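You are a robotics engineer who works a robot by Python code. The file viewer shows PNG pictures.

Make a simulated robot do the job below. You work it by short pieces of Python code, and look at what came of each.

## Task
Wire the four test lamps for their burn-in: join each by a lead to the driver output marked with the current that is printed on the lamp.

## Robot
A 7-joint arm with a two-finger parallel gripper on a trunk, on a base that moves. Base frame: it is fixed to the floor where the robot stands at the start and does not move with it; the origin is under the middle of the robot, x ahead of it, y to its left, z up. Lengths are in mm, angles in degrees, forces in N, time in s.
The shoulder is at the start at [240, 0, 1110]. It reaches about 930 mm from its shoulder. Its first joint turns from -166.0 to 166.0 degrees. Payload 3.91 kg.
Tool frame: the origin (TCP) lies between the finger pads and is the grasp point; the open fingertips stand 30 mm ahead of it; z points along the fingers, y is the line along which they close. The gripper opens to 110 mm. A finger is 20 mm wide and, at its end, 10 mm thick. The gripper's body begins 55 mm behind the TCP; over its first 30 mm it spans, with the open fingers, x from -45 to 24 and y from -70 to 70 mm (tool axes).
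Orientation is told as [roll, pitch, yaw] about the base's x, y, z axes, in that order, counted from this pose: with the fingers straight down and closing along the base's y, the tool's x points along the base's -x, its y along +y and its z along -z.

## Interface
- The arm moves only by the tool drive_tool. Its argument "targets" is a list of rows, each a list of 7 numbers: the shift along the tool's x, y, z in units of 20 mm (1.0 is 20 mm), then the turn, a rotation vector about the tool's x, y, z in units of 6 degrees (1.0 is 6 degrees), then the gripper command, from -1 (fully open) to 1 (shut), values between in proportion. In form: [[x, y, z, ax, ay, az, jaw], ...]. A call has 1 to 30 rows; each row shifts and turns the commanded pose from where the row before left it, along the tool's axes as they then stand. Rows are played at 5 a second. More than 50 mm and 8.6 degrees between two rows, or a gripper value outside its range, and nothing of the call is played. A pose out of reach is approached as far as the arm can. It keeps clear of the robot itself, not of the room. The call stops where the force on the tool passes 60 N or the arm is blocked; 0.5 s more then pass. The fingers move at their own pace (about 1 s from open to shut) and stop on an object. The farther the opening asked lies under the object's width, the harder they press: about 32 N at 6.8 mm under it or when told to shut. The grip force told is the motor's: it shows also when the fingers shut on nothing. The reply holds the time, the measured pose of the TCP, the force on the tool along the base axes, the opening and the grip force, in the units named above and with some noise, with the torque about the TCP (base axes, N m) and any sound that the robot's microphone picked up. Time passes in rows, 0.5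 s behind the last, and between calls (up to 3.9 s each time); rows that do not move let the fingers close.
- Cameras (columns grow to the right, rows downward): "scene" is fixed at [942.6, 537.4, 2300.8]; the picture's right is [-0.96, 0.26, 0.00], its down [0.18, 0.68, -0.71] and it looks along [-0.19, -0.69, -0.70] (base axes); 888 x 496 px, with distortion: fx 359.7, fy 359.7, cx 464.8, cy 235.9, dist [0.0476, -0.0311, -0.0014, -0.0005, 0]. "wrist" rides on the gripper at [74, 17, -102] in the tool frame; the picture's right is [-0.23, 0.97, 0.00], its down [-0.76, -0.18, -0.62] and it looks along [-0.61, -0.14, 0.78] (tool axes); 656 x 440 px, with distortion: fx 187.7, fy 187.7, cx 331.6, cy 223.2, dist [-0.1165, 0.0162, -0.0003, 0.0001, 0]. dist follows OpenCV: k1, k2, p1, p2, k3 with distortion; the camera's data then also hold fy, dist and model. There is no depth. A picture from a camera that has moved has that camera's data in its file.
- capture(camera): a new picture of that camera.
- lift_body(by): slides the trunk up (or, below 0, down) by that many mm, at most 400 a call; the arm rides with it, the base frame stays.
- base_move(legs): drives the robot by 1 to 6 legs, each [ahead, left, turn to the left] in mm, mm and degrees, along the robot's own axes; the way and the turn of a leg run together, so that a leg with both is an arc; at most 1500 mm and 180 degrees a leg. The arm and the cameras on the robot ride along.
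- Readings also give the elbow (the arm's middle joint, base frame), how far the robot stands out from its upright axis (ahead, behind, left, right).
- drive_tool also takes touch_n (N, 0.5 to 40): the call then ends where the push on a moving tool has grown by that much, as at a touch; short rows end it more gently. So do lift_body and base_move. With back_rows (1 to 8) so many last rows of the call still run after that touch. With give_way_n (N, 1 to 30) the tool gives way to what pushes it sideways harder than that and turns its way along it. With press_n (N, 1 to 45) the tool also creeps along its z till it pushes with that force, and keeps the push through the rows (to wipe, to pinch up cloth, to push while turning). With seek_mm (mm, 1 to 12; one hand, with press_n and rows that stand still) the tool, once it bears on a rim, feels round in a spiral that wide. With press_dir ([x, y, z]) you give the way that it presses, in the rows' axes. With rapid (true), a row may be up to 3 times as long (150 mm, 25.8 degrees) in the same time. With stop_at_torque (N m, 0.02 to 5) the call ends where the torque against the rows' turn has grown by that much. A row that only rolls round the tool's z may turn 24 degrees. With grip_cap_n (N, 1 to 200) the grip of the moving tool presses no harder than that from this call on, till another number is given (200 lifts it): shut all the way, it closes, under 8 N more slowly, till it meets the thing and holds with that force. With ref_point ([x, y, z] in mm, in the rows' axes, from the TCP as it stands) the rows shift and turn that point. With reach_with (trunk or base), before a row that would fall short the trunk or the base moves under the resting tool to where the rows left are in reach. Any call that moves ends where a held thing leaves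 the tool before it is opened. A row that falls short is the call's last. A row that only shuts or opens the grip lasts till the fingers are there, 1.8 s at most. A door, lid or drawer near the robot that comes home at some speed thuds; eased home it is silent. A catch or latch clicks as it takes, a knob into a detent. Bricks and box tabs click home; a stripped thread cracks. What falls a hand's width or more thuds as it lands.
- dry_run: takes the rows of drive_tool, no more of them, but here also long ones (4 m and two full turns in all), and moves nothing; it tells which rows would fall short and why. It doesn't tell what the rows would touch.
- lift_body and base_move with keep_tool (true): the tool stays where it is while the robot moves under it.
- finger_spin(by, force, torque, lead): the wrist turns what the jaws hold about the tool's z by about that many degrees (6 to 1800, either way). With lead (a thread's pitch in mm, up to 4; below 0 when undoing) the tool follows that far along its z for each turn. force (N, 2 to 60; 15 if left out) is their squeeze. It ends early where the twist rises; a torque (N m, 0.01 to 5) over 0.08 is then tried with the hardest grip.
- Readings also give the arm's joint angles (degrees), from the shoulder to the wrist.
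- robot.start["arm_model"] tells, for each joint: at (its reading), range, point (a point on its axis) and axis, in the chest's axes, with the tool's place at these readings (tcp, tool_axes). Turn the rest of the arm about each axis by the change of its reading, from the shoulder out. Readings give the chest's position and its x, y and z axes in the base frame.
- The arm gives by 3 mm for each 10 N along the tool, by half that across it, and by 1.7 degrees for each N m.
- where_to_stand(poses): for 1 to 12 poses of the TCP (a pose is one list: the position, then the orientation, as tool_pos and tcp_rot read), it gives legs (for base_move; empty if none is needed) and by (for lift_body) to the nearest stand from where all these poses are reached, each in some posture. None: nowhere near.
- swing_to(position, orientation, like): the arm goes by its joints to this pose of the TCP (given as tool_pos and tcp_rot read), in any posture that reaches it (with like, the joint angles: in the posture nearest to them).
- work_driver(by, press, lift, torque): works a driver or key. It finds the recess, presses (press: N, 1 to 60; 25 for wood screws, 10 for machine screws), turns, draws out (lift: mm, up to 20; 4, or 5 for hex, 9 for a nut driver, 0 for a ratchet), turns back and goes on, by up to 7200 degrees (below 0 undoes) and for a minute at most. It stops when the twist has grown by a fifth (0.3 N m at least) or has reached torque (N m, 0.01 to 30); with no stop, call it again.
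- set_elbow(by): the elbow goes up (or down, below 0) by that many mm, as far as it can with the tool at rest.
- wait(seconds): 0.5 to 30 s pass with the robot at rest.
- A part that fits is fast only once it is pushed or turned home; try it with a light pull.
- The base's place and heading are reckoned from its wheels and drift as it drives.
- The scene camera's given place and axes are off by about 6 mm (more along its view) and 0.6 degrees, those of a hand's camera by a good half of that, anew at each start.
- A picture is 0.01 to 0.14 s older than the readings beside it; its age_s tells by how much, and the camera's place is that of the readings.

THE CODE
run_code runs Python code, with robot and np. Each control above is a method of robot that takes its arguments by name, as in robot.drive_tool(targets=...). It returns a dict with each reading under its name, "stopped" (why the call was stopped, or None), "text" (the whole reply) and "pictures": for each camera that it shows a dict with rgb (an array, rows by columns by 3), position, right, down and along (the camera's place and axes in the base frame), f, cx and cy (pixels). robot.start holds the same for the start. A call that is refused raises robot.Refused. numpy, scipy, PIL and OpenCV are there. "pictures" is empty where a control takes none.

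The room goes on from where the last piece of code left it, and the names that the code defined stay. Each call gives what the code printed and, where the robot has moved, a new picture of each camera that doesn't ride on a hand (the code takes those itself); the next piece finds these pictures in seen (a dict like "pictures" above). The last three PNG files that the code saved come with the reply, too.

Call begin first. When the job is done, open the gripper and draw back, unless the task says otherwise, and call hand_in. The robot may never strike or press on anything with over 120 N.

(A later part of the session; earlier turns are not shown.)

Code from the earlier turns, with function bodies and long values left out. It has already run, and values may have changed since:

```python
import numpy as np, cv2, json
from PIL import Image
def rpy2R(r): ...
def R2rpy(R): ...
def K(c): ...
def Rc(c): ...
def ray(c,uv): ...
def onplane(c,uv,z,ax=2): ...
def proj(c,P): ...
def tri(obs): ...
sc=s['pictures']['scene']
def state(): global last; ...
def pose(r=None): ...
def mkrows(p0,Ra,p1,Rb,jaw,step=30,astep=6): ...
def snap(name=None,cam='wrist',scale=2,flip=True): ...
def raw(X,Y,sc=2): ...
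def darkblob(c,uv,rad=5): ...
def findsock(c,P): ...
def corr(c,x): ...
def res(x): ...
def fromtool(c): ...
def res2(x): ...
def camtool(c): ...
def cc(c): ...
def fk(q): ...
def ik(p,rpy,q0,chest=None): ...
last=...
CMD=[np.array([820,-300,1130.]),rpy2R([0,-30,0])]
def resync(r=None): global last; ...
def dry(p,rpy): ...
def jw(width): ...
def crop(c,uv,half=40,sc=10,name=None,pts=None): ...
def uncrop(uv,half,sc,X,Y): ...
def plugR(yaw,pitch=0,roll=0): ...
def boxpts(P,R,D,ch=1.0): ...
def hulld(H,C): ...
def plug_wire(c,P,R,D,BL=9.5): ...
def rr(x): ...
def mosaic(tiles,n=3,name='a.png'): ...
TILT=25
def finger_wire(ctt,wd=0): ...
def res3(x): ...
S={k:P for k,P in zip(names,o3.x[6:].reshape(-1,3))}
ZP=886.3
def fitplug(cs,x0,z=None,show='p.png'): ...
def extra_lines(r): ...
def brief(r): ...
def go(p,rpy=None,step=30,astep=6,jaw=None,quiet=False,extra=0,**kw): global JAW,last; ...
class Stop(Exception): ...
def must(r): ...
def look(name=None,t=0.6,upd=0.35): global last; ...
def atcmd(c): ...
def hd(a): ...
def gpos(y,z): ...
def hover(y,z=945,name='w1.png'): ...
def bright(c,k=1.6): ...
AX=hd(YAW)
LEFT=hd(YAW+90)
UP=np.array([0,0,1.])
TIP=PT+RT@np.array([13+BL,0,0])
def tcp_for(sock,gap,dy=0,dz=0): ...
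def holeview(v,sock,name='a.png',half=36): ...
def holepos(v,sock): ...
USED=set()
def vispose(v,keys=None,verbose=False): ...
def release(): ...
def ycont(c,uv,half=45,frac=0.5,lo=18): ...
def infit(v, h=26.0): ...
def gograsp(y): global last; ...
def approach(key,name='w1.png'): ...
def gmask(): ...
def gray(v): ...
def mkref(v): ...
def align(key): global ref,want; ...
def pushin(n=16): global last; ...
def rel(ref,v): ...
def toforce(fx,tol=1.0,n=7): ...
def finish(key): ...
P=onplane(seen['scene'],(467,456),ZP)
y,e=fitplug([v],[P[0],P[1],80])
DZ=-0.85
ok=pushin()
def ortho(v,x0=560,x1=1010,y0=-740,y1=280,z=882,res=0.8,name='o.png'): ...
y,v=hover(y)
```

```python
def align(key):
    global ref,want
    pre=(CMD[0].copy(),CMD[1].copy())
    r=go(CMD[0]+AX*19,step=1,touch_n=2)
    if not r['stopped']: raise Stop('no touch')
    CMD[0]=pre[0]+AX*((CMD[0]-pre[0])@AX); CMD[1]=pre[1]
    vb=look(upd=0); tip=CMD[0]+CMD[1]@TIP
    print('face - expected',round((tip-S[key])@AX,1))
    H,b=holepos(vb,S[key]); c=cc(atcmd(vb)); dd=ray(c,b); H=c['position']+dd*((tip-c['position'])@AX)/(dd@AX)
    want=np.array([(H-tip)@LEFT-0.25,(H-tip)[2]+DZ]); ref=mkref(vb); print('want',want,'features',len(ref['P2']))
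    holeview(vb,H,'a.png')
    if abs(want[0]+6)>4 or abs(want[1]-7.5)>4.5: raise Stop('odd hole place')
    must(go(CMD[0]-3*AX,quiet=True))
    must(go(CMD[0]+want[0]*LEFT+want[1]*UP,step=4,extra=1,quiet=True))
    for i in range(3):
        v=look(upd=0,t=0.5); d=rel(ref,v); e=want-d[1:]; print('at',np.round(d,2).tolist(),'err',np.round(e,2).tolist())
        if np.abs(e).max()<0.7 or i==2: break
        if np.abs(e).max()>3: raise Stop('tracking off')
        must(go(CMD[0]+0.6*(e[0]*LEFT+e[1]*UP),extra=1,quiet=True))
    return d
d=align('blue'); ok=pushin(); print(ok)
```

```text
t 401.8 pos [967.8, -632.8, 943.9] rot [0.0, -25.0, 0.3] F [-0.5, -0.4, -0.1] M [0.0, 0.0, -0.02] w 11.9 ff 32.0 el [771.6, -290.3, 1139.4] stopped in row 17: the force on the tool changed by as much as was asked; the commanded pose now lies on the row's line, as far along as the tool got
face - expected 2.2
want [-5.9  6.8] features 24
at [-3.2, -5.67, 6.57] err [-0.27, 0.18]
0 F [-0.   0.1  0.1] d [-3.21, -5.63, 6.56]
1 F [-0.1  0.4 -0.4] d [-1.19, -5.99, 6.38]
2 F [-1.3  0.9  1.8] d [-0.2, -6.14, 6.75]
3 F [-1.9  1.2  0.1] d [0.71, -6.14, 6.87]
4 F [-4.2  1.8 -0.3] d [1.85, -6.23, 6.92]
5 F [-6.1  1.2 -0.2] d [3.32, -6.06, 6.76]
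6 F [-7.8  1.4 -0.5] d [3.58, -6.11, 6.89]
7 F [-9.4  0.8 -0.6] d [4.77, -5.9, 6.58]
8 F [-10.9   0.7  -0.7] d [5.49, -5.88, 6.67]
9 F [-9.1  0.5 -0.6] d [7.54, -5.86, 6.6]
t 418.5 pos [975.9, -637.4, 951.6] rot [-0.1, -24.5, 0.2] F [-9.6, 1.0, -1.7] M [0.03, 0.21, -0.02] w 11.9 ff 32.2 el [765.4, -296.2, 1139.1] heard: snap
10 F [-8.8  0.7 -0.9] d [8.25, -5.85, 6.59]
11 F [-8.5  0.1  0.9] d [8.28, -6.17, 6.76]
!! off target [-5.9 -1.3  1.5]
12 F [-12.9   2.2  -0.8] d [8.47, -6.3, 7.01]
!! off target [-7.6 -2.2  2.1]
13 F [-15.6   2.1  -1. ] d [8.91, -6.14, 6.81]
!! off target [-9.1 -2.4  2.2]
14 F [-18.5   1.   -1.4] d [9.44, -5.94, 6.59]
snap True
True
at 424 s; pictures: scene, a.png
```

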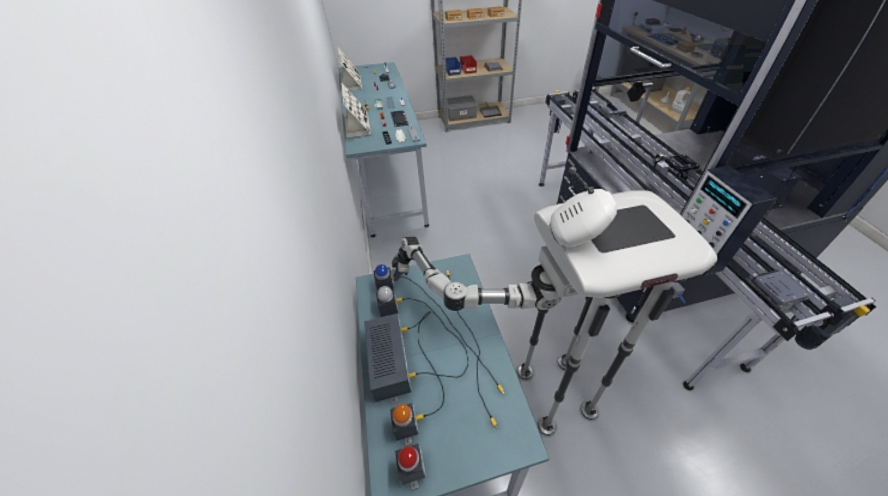

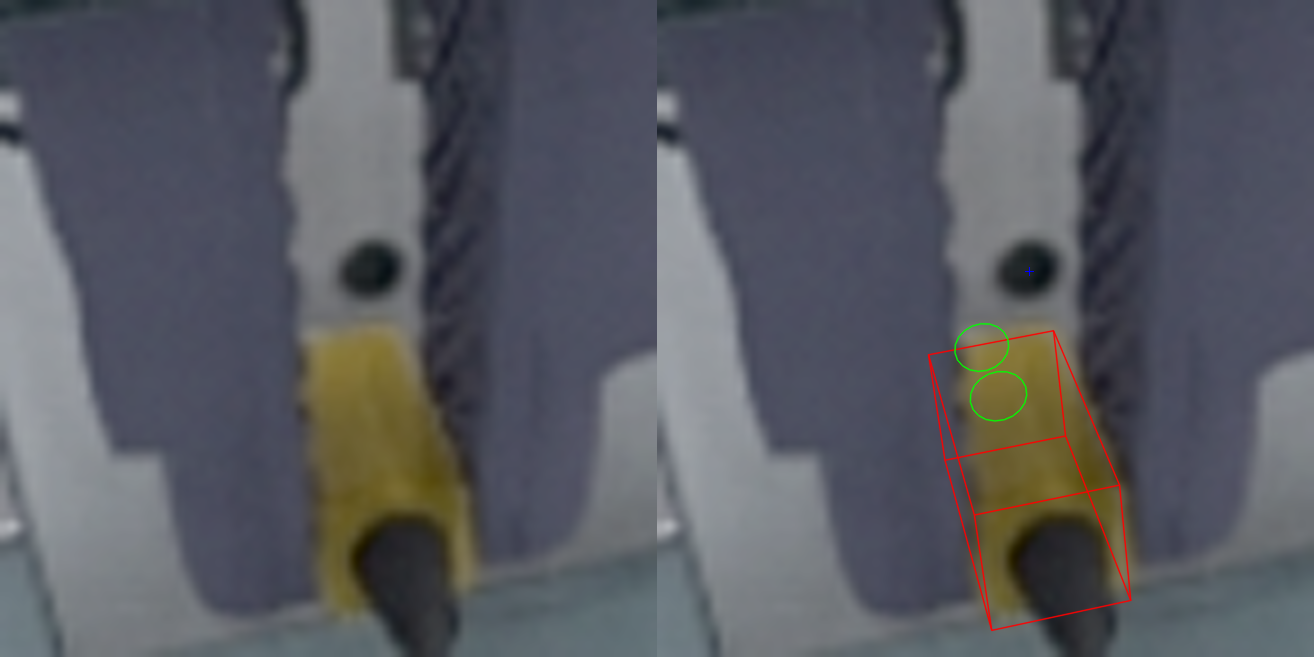

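```python
d0=toforce(0); d1=toforce(2.8,0.7); d2=toforce(0)
if d2[0]<8 or d0[0]-d2[0]>0.7: raise Stop('check')
release(); USED.add('blue'); v=look('w1.png')
must(go([820,-300,1040],[0,-15,20],step=40,jaw=-1,quiet=True))
print(dry([720,-20,1020],[0,-5,100]))
must(go([720,-20,1020],[0,-5,100],step=40))
v=look('w2.png'); print(last['joint angles'])
P=onplane(robot.capture(camera='scene')['pictures']['scene'],(501,388),ZP)+[8,-12,0]; print(P)
y,e=fitplug([v],[P[0],P[1],115]); print(y,e)
```

```text
F [-0.4 -3.3  1. ] d [9.08, -5.87, 6.56]
F [ 2.4 -0.3  0.6] d [7.57, -6.56, 7.22]
F [0.3 0.3 0.1] d [7.95, -6.39, 6.97]
Traceback (most recent call last):
  File "code50", line 3, in <module>
    if d2[0]<8 or d0[0]-d2[0]>0.7: raise Stop('check')
                                   ^^^^^^^^^^^^^^^^^^^
Stop: check
at 437 s; pictures: scene
```

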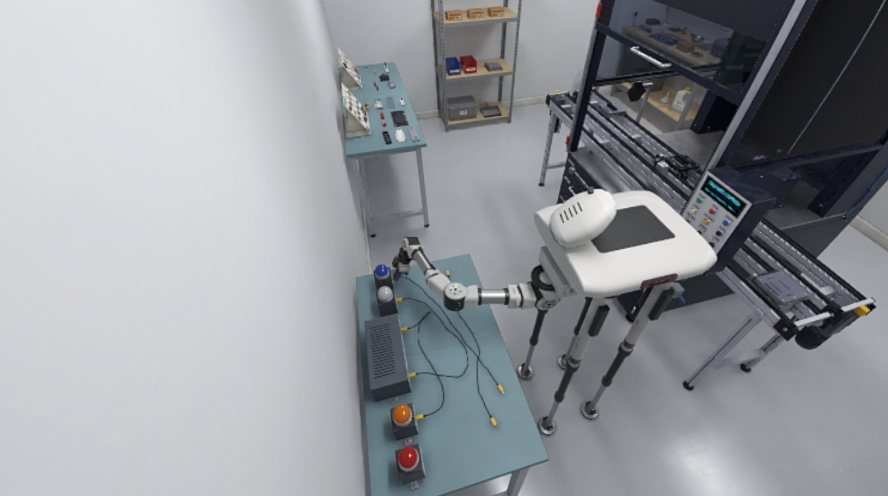

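```python
pics=[look(upd=0)]
toforce(-15,1.5); pics.append(look(upd=0))
toforce(0); pics.append(look(upd=0))
toforce(2.8,0.7); pics.append(look(upd=0))
toforce(0); pics.append(look(upd=0))
u0,v0=np.round(raw(642,408)).astype(int)
def patch(v):
    g=cv2.cvtColor(v['rgb'],cv2.COLOR_RGB2GRAY).astype(np.float32)[v0-13:v0+14,u0-4:u0+5]; return (g/np.median(g)).mean(1)
def vshift(a,b):
    x=np.arange(len(a)); ss=np.arange(-3,3,0.02)
    return ss[np.argmin([np.sum((np.interp(x[4:-4]+s_,x,b)-a[4:-4])**2) for s_ in ss])]
print([(np.round(p['F'][0],1),round(vshift(patch(pics[1]),patch(p)),2)) for p in pics])
mosaic([crop(bright(p),raw(642,440),30,6) for p in pics],5)
```

```text
F [-14.8   2.3   1.4] d [9.1, -6.06, 6.67]
F [-0.3 -2.2  0. ] d [8.75, -6.04, 6.59]
F [ 2.4 -1.4  0.1] d [8.24, -6.24, 6.88]
F [-0.2 -0.1 -2.4] d [8.31, -6.24, 6.84]
[(np.float64(0.0), np.float64(0.24)), (np.float64(-14.6), np.float64(0.0)), (np.float64(-0.5), np.float64(0.24)), (np.float64(2.2), np.float64(0.28)), (np.float64(-0.3), np.float64(0.18))]
at 457 s; pictures: scene, a.png
```

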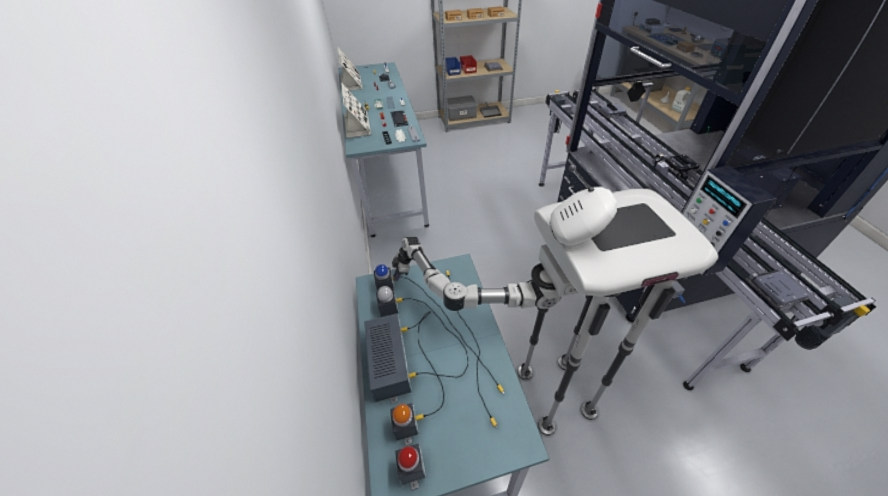

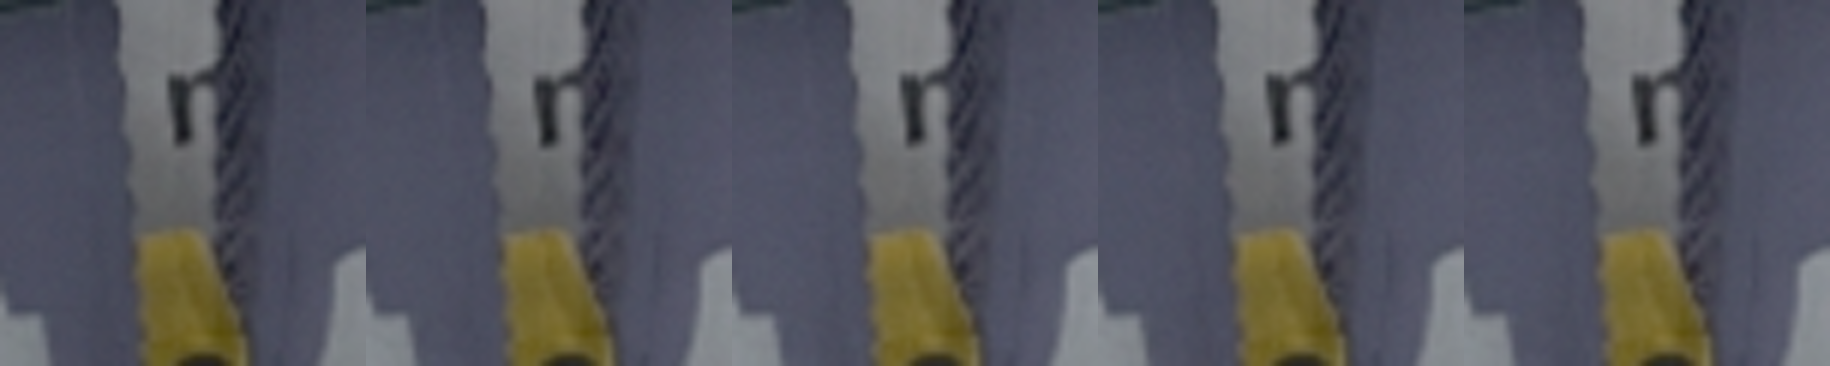

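```python
release(); USED.add('blue'); v=look('w1.png')
must(go([820,-300,1040],[0,-15,20],step=40,jaw=-1,quiet=True))
print(dry([720,-20,1020],[0,-5,100]))
must(go([720,-20,1020],[0,-5,100],step=40))
v=look('w2.png'); print(last['joint angles'])
P=onplane(sc,(501,388),ZP)+[8,-12,0]; print(P)
y,e=fitplug([v],[P[0],P[1],115]); print(y,e)
```

```text
every row is in reach
t 466.4 pos [720.0, -21.0, 1017.7] rot [-0.2, -4.8, 100.1] F [-0.7, -0.6, -0.5] M [-0.02, 0.04, 0.01] w 109.7 ff 0.1 el [402.7, 122.8, 1181.3]
[-97.3, 99.5, 76.5, 127.5, -102.0, -97.9, -131.4]
[659.1  -6.9 886.3]
[663.9  -3.7 106.1] 0.12434396328535513
at 467 s; pictures: scene, w1.png, w2.png, p.png
```

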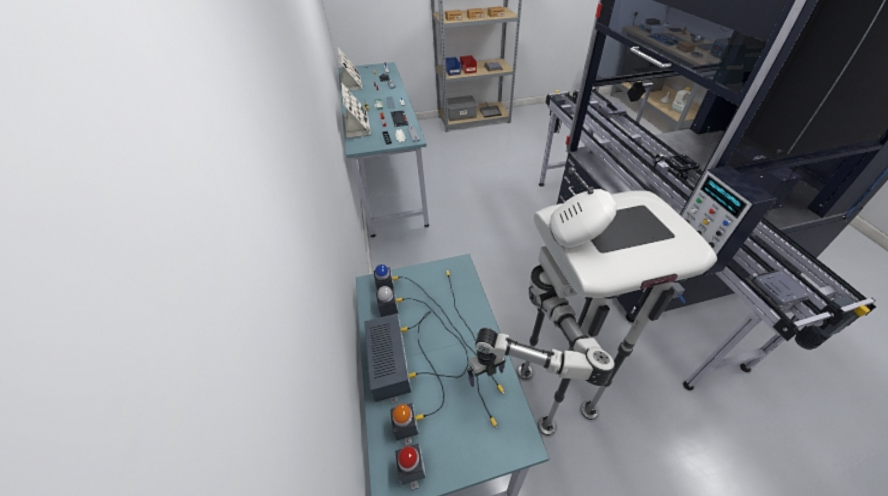

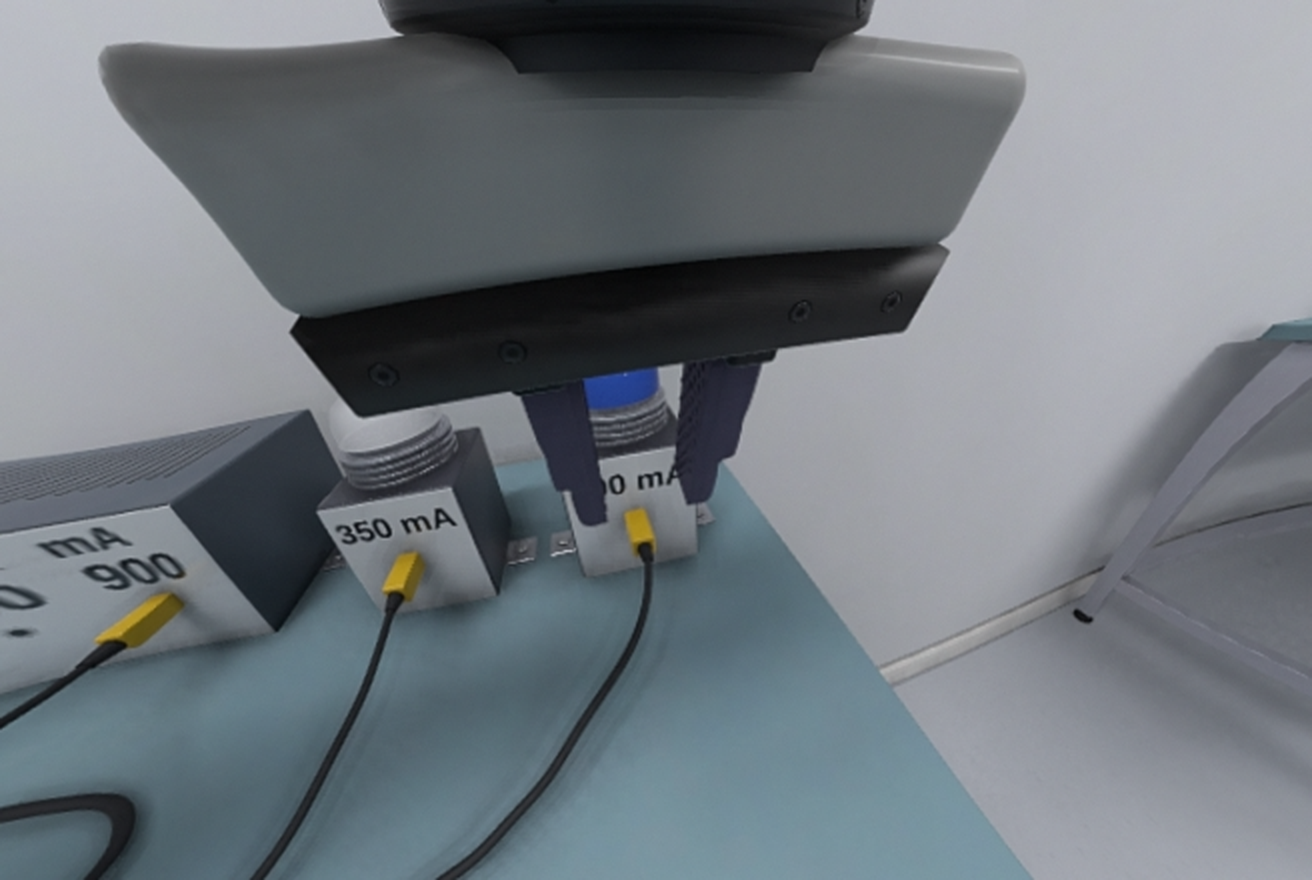

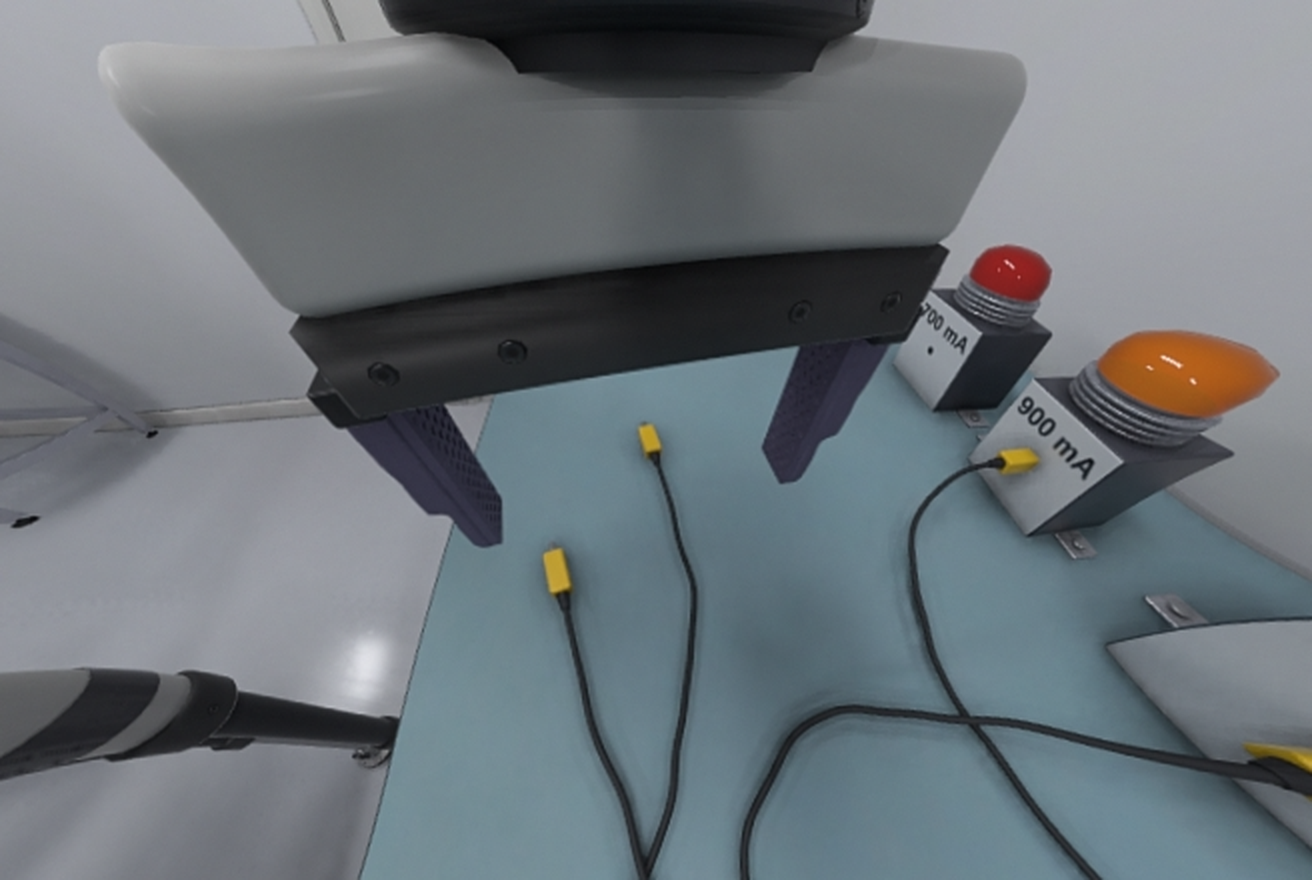

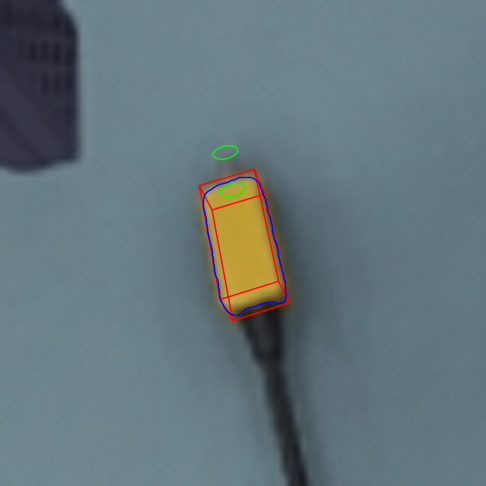

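```python
print(dry(gpos(y,912),[0,-TILT,y[2]]))
must(go(gpos(y,1000),[0,-TILT,y[2]],jaw=jw(36),quiet=True))
y,v=hover(y); print(last['joint angles'])
G=gograsp(y)
Image.open('a.png').save('g.png')
must(go([730,-60,990],[0,-TILT,75],step=20,astep=5))
must(go([810,-130,995],[0,-TILT,35],step=20,astep=5))
must(go([880,-190,985],[0,-TILT,0],step=20,astep=5))
va=approach('d500')
```

```text
every row is in reach
t 469.2 pos [666.8, -16.7, 945.4] rot [-0.2, -25.0, 106.3] F [-0.4, -0.2, -0.9] M [0.0, 0.02, -0.03] w 36.3 ff 0.1 el [412.0, 119.7, 1194.2]
plug [664.4  -5.5 107.2] 0.22
[-96.1, 103.0, 91.7, 140.9, -84.5, -100.5, -150.1]
plug [663.8  -7.  106.9] 0.27
t 474.2 pos [667.2, -19.7, 910.2] rot [-0.2, -24.9, 107.2] F [-0.3, -0.5, -0.2] M [0.0, 0.01, -0.02] w 36.3 ff 0.0 el [422.1, 127.2, 1176.2] stopped in row 7: the force on the tool changed by as much as was asked; the commanded pose now lies on the row's line, as far along as the tool got
table touch z 911.8
in hand [12.78, 0.01, -0.26]
in hand [13.95, 0.34, -0.48]
t 479.1 pos [667.2, -20.3, 912.2] rot [-0.2, -24.9, 107.3] F [-0.04, 0.01, 0.11] M [0.0, 0.01, 0.0] w 11.9 ff 32.7 el [420.8, 121.5, 1176.9]
t 481.0 pos [667.0, -22.7, 953.5] rot [-0.1, -24.9, 107.3] F [0.18, 0.14, -0.23] M [0.0, 0.01, 0.0] w 11.9 ff 31.8 el [413.9, 114.0, 1214.3]
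t 482.8 pos [730.4, -59.3, 989.1] rot [0.3, -25.1, 74.9] F [0.5, 0.0, -0.1] M [-0.01, 0.03, 0.0] w 11.9 ff 31.6 el [453.5, 103.2, 1226.7]
t 484.9 pos [810.0, -129.8, 996.3] rot [-0.2, -25.1, 34.8] F [-0.2, -0.1, 0.0] M [0.0, 0.0, 0.01] w 12.0 ff 31.7 el [507.8, 102.3, 1208.3]
t 486.6 pos [880.5, -188.2, 983.4] rot [0.3, -25.2, -0.3] F [-0.3, 0.4, 0.1] M [-0.03, 0.01, 0.01] w 12.0 ff 32.3 el [559.4, 88.7, 1176.8]
t 489.5 pos [951.0, -194.4, 941.8] rot [0.3, -24.8, 0.2] F [-0.15, 0.17, -0.29] M [0.0, -0.01, -0.01] w 11.9 ff 32.0 el [614.1, 63.3, 1153.9]
hole (array([ 999.8, -200.3,  926.4]), array([336.1, 225.4])) [ 999.8 -200.   925. ]
at 490 s; pictures: scene, g.png, w1.png, a.png
```

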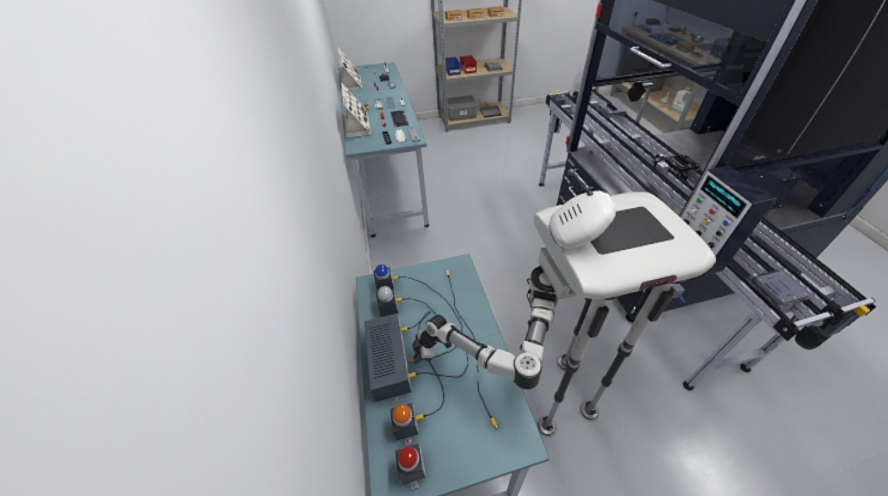

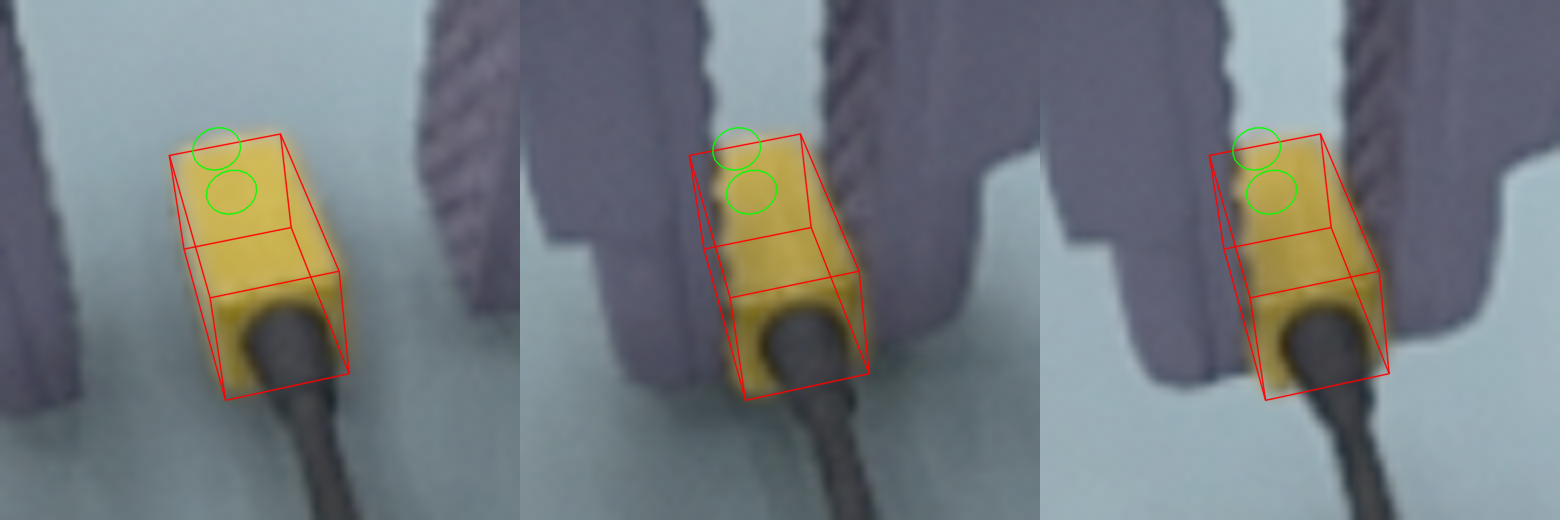

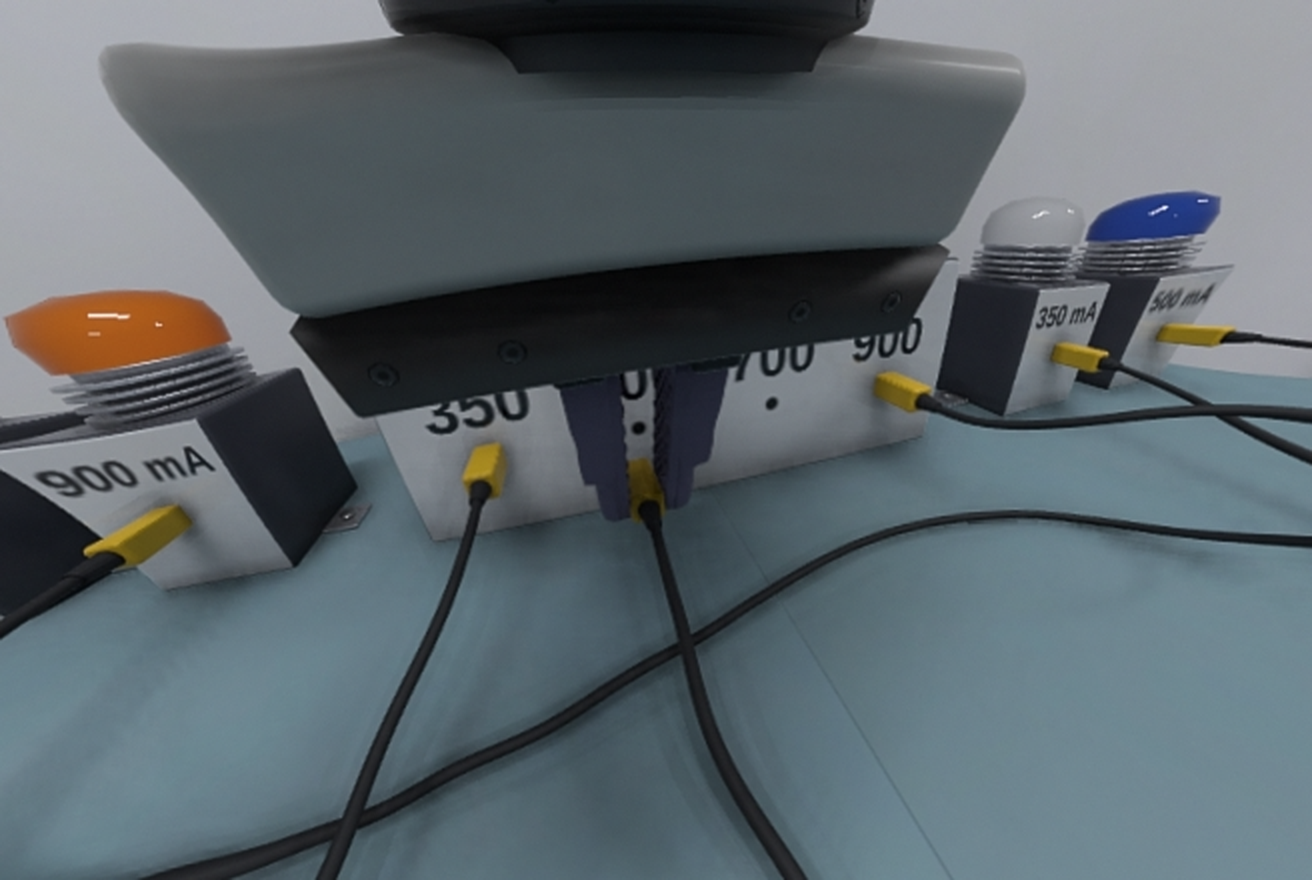

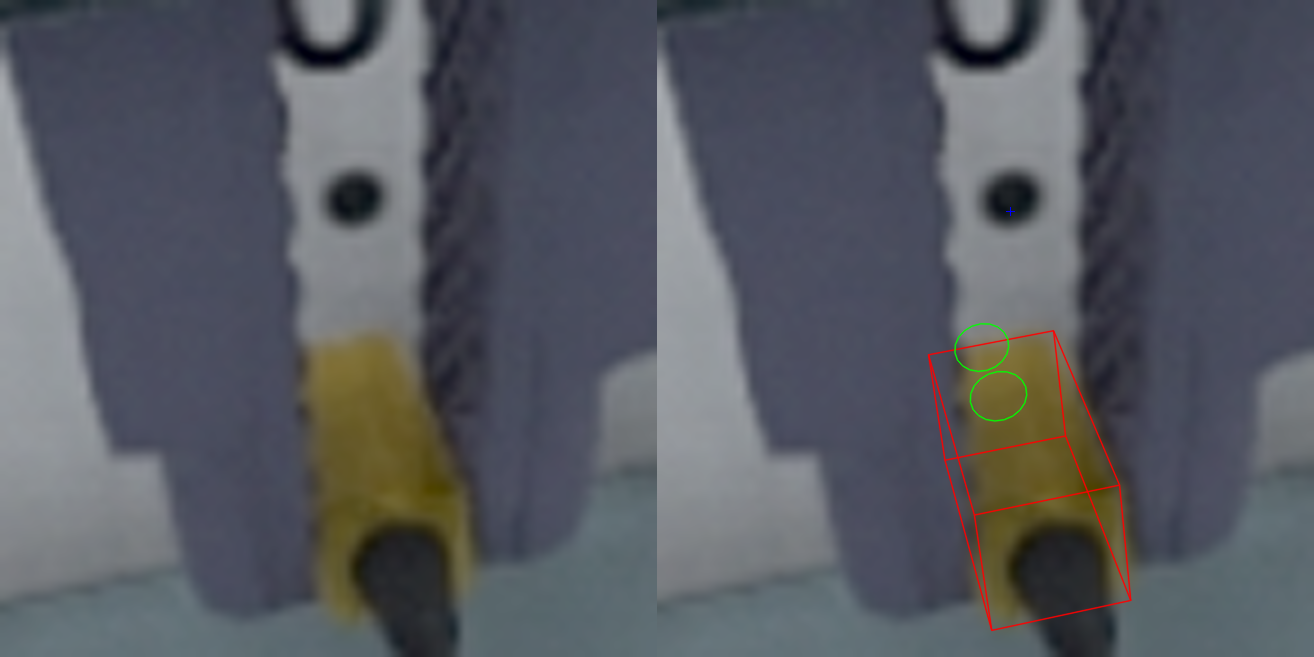

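```python
DZ=-0.3
d=align('d500'); ok=pushin(); print(ok)
if ok: v=finish('d500')
```

```text
t 493.2 pos [964.3, -195.2, 942.7] rot [0.3, -24.8, 0.2] F [-0.6, -0.7, -0.3] M [0.02, 0.01, 0.03] w 11.9 ff 32.0 el [623.1, 54.3, 1149.1] stopped in row 16: the force on the tool changed by as much as was asked; the commanded pose now lies on the row's line, as far along as the tool got
face - expected 1.1
want [-6.8  8.8] features 27
at [-2.77, -6.03, 9.24] err [-0.73, -0.44]
at [-3.01, -6.99, 9.15] err [0.24, -0.36]
0 F [ 0.1 -0.4 -0.6] d [-3.0, -6.97, 9.16]
1 F [0.1 0.1 0.2] d [-0.41, -6.63, 9.06]
2 F [-0.9  2.  -2.7] d [0.5, -6.53, 8.65]
3 F [-2.4  1.1 -0.8] d [1.39, -6.51, 8.58]
4 F [-3.6 -0.4 -1.1] d [2.02, -6.44, 8.57]
5 F [-5.2  0.4 -0.4] d [3.27, -6.45, 8.57]
6 F [-7.7  1.1 -0.8] d [4.15, -6.44, 8.59]
7 F [-8.6  0.5 -1. ] d [4.37, -6.44, 8.59]
8 F [-10.5   1.7  -0.8] d [5.11, -6.44, 8.59]
9 F [-8.9  1.8 -0.6] d [7.19, -6.46, 8.6]
t 509.9 pos [972.9, -202.8, 951.2] rot [0.1, -24.5, 0.3] F [-9.2, 0.8, 0.6] M [0.02, 0.18, 0.04] w 11.9 ff 32.0 el [630.6, 52.6, 1150.8] heard: snap
10 F [-9.2  0.9  1. ] d [8.42, -6.44, 8.58]
11 F [-9.9 -0.3  0.8] d [9.35, -6.43, 8.58]
!! off target [-6.2 -2.5  1.9]
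12 F [-15.5   0.9   1.5] d [9.49, -6.44, 8.57]
!! off target [-7.6 -2.6  1.9]
13 F [-18.6   0.2   1.6] d [9.53, -6.45, 8.58]
snap True
True
F [-0.8  0.3 -0.8] d [9.28, -6.44, 8.55]
F [ 2.6 -0.6 -0.4] d [9.2, -6.42, 8.55]
F [-0.8 -2.1  0.1] d [9.23, -6.44, 8.56]
at 525 s; pictures: scene, a.png, w1.png
```

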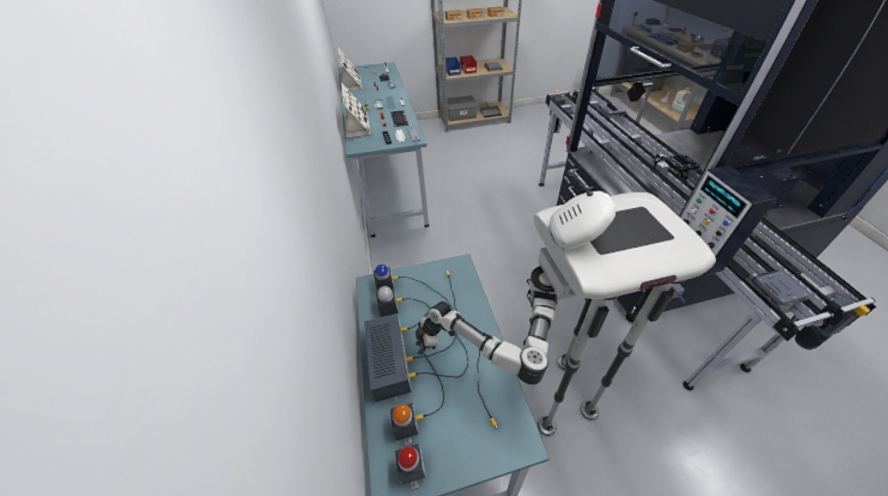

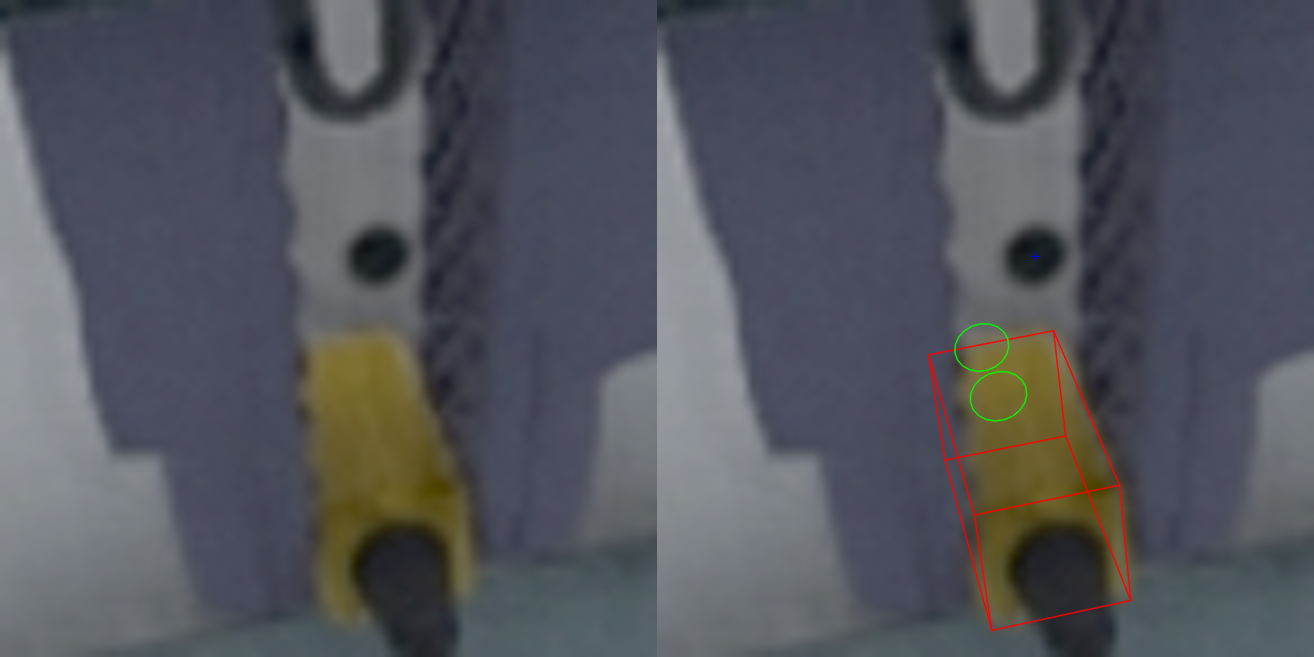

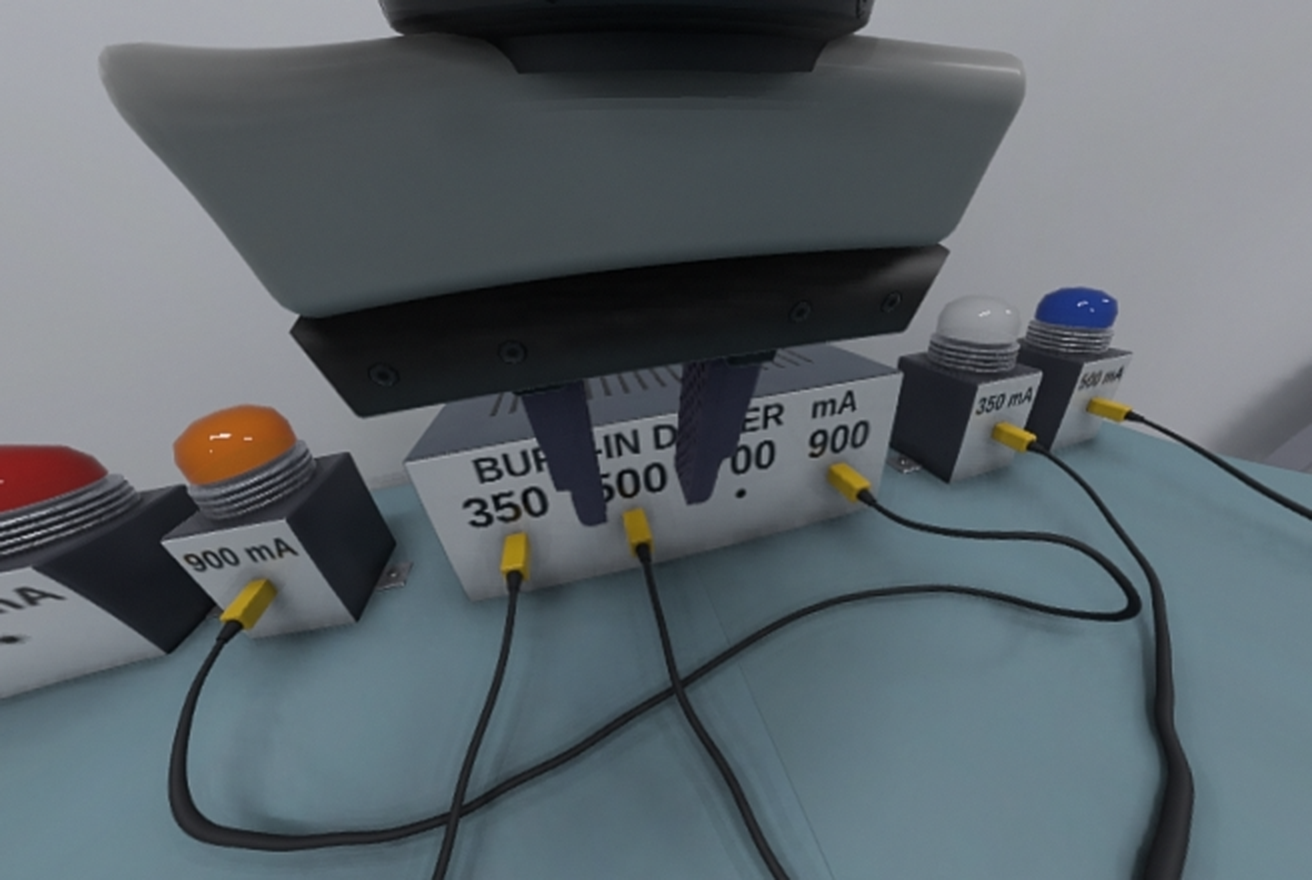

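```python
must(go([850,-200,1120],[0,10,0],step=40,jaw=-1))
v=look(); ortho(v)
y,e=fitplug([v],[727,108,100],show=None); print(y,e)
must(go([780,40,1040],[0,-10,60],step=40,quiet=True))
must(go(gpos(y,1000),[0,-TILT,y[2]],jaw=jw(36),quiet=True))
y,v=hover(y); print(last['joint angles'])
```

```text
t 527.0 pos [850.9, -202.1, 1120.6] rot [0.1, 10.0, 0.2] F [0.3, -0.5, 0.2] M [0.01, -0.02, 0.03] w 109.9 ff 0.0 el [620.3, 29.3, 1249.9]
[727.5 103.8 101.2] 0.25433686520656806
t 533.3 pos [727.2, 88.5, 945.7] rot [-0.1, -24.9, 101.1] F [-0.5, -0.9, 0.1] M [0.0, 0.01, 0.01] w 35.7 ff 0.0 el [406.9, 114.3, 1208.0]
plug [729.9 102.4 101.6] 0.18
[-96.5, 106.2, 95.5, 122.3, -80.9, -91.6, -126.9]
at 534 s; pictures: scene, o.png, w1.png, p.png
```

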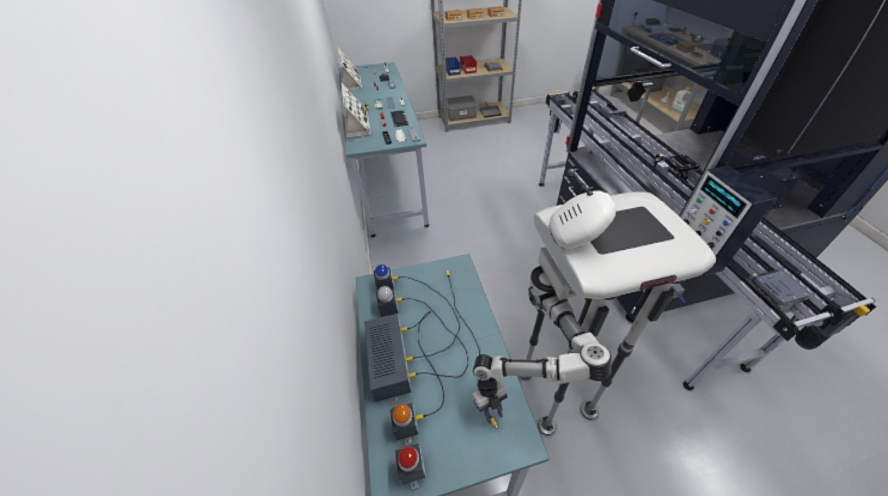

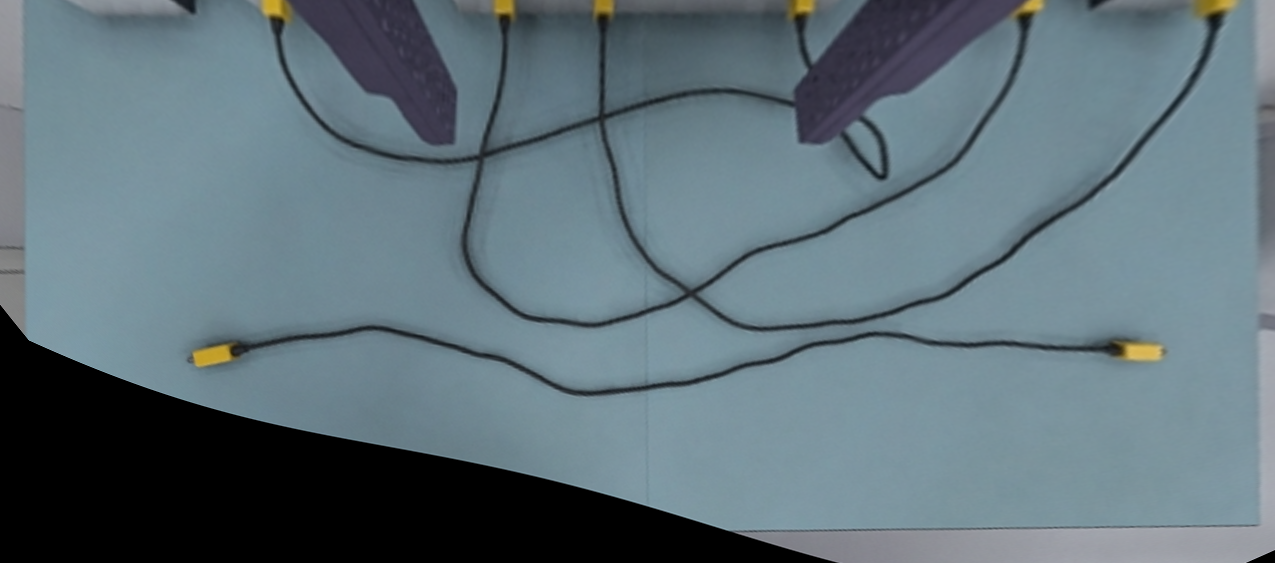

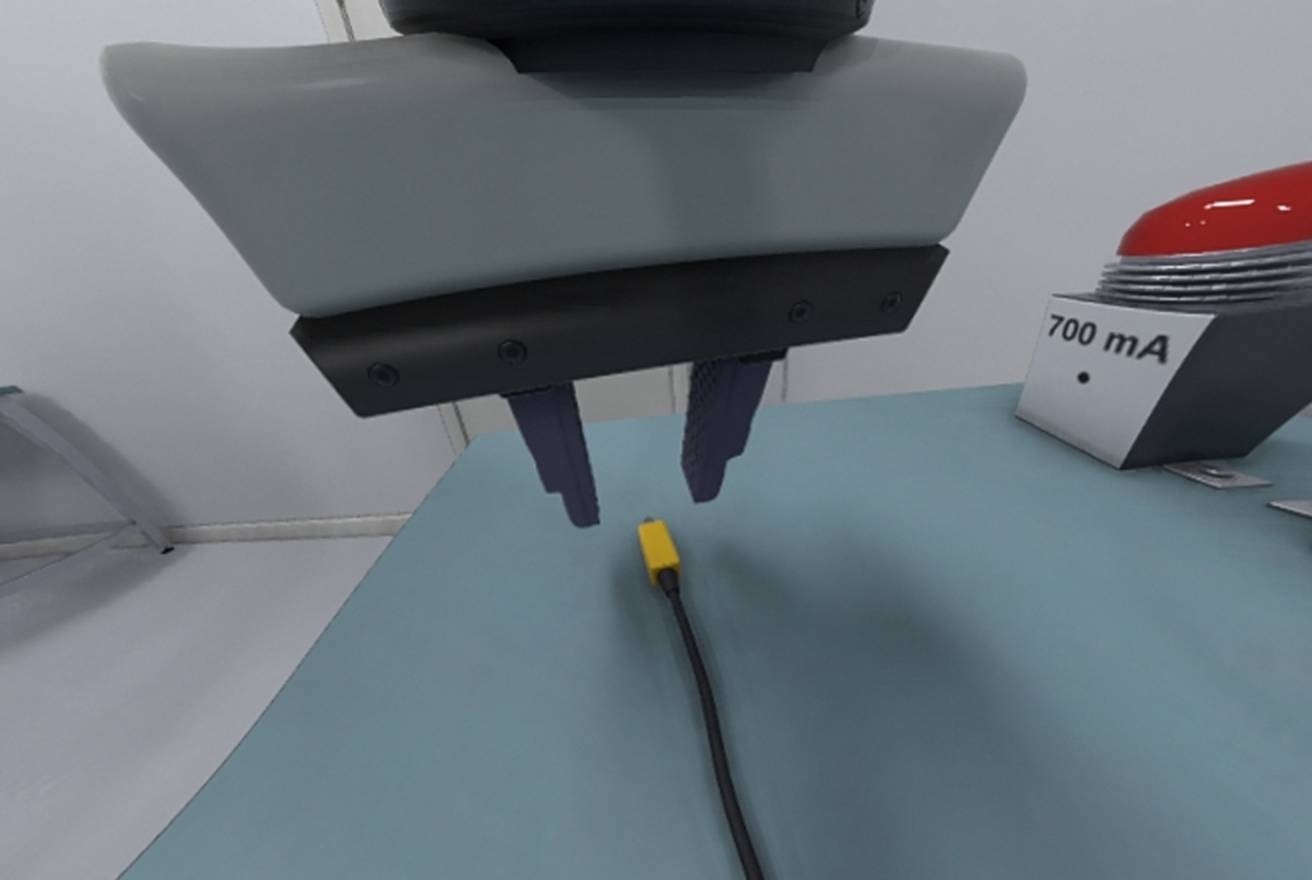

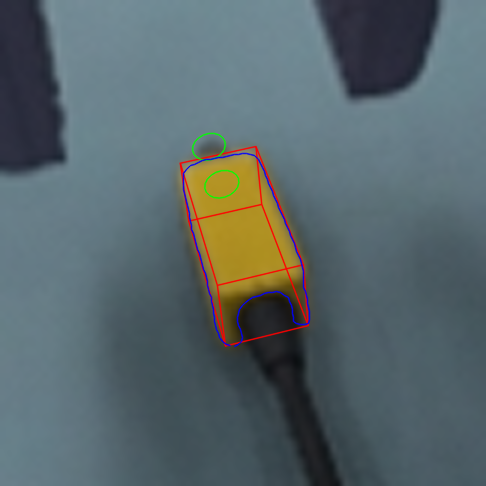

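```python
yL=y.copy()
must(go(CMD[0]+[0,0,70],quiet=True))
must(go([830,-250,1060],[0,-20,10],step=40,quiet=True))
y=np.array([729,-631,-90.])
print(dry(gpos(y,1020),[0,-TILT,y[2]]))
must(go(gpos(y,1020),[0,-TILT,y[2]],step=35))
print(dry(gpos(y,910),[0,-TILT,y[2]]))
y,v=hover(y); print(last['joint angles'])
```

```text
every row is in reach
t 542.7 pos [730.7, -618.2, 1022.5] rot [0.2, -25.1, -90.3] F [-0.1, -0.1, 0.7] M [-0.05, 0.03, -0.05] w 35.7 ff 0.1 el [764.7, -176.8, 1149.6]
every row is in reach
t 543.7 pos [728.8, -616.8, 947.3] rot [0.1, -25.2, -90.2] F [-0.7, -0.6, -0.7] M [0.0, 0.0, 0.01] w 35.7 ff 0.1 el [767.7, -172.2, 1116.8]
plug [ 731.  -627.1  -90.9] 0.28
[-15.4, 90.9, 86.9, 117.5, -86.7, -67.8, -12.9]
at 544 s; pictures: scene, w1.png, p.png
```

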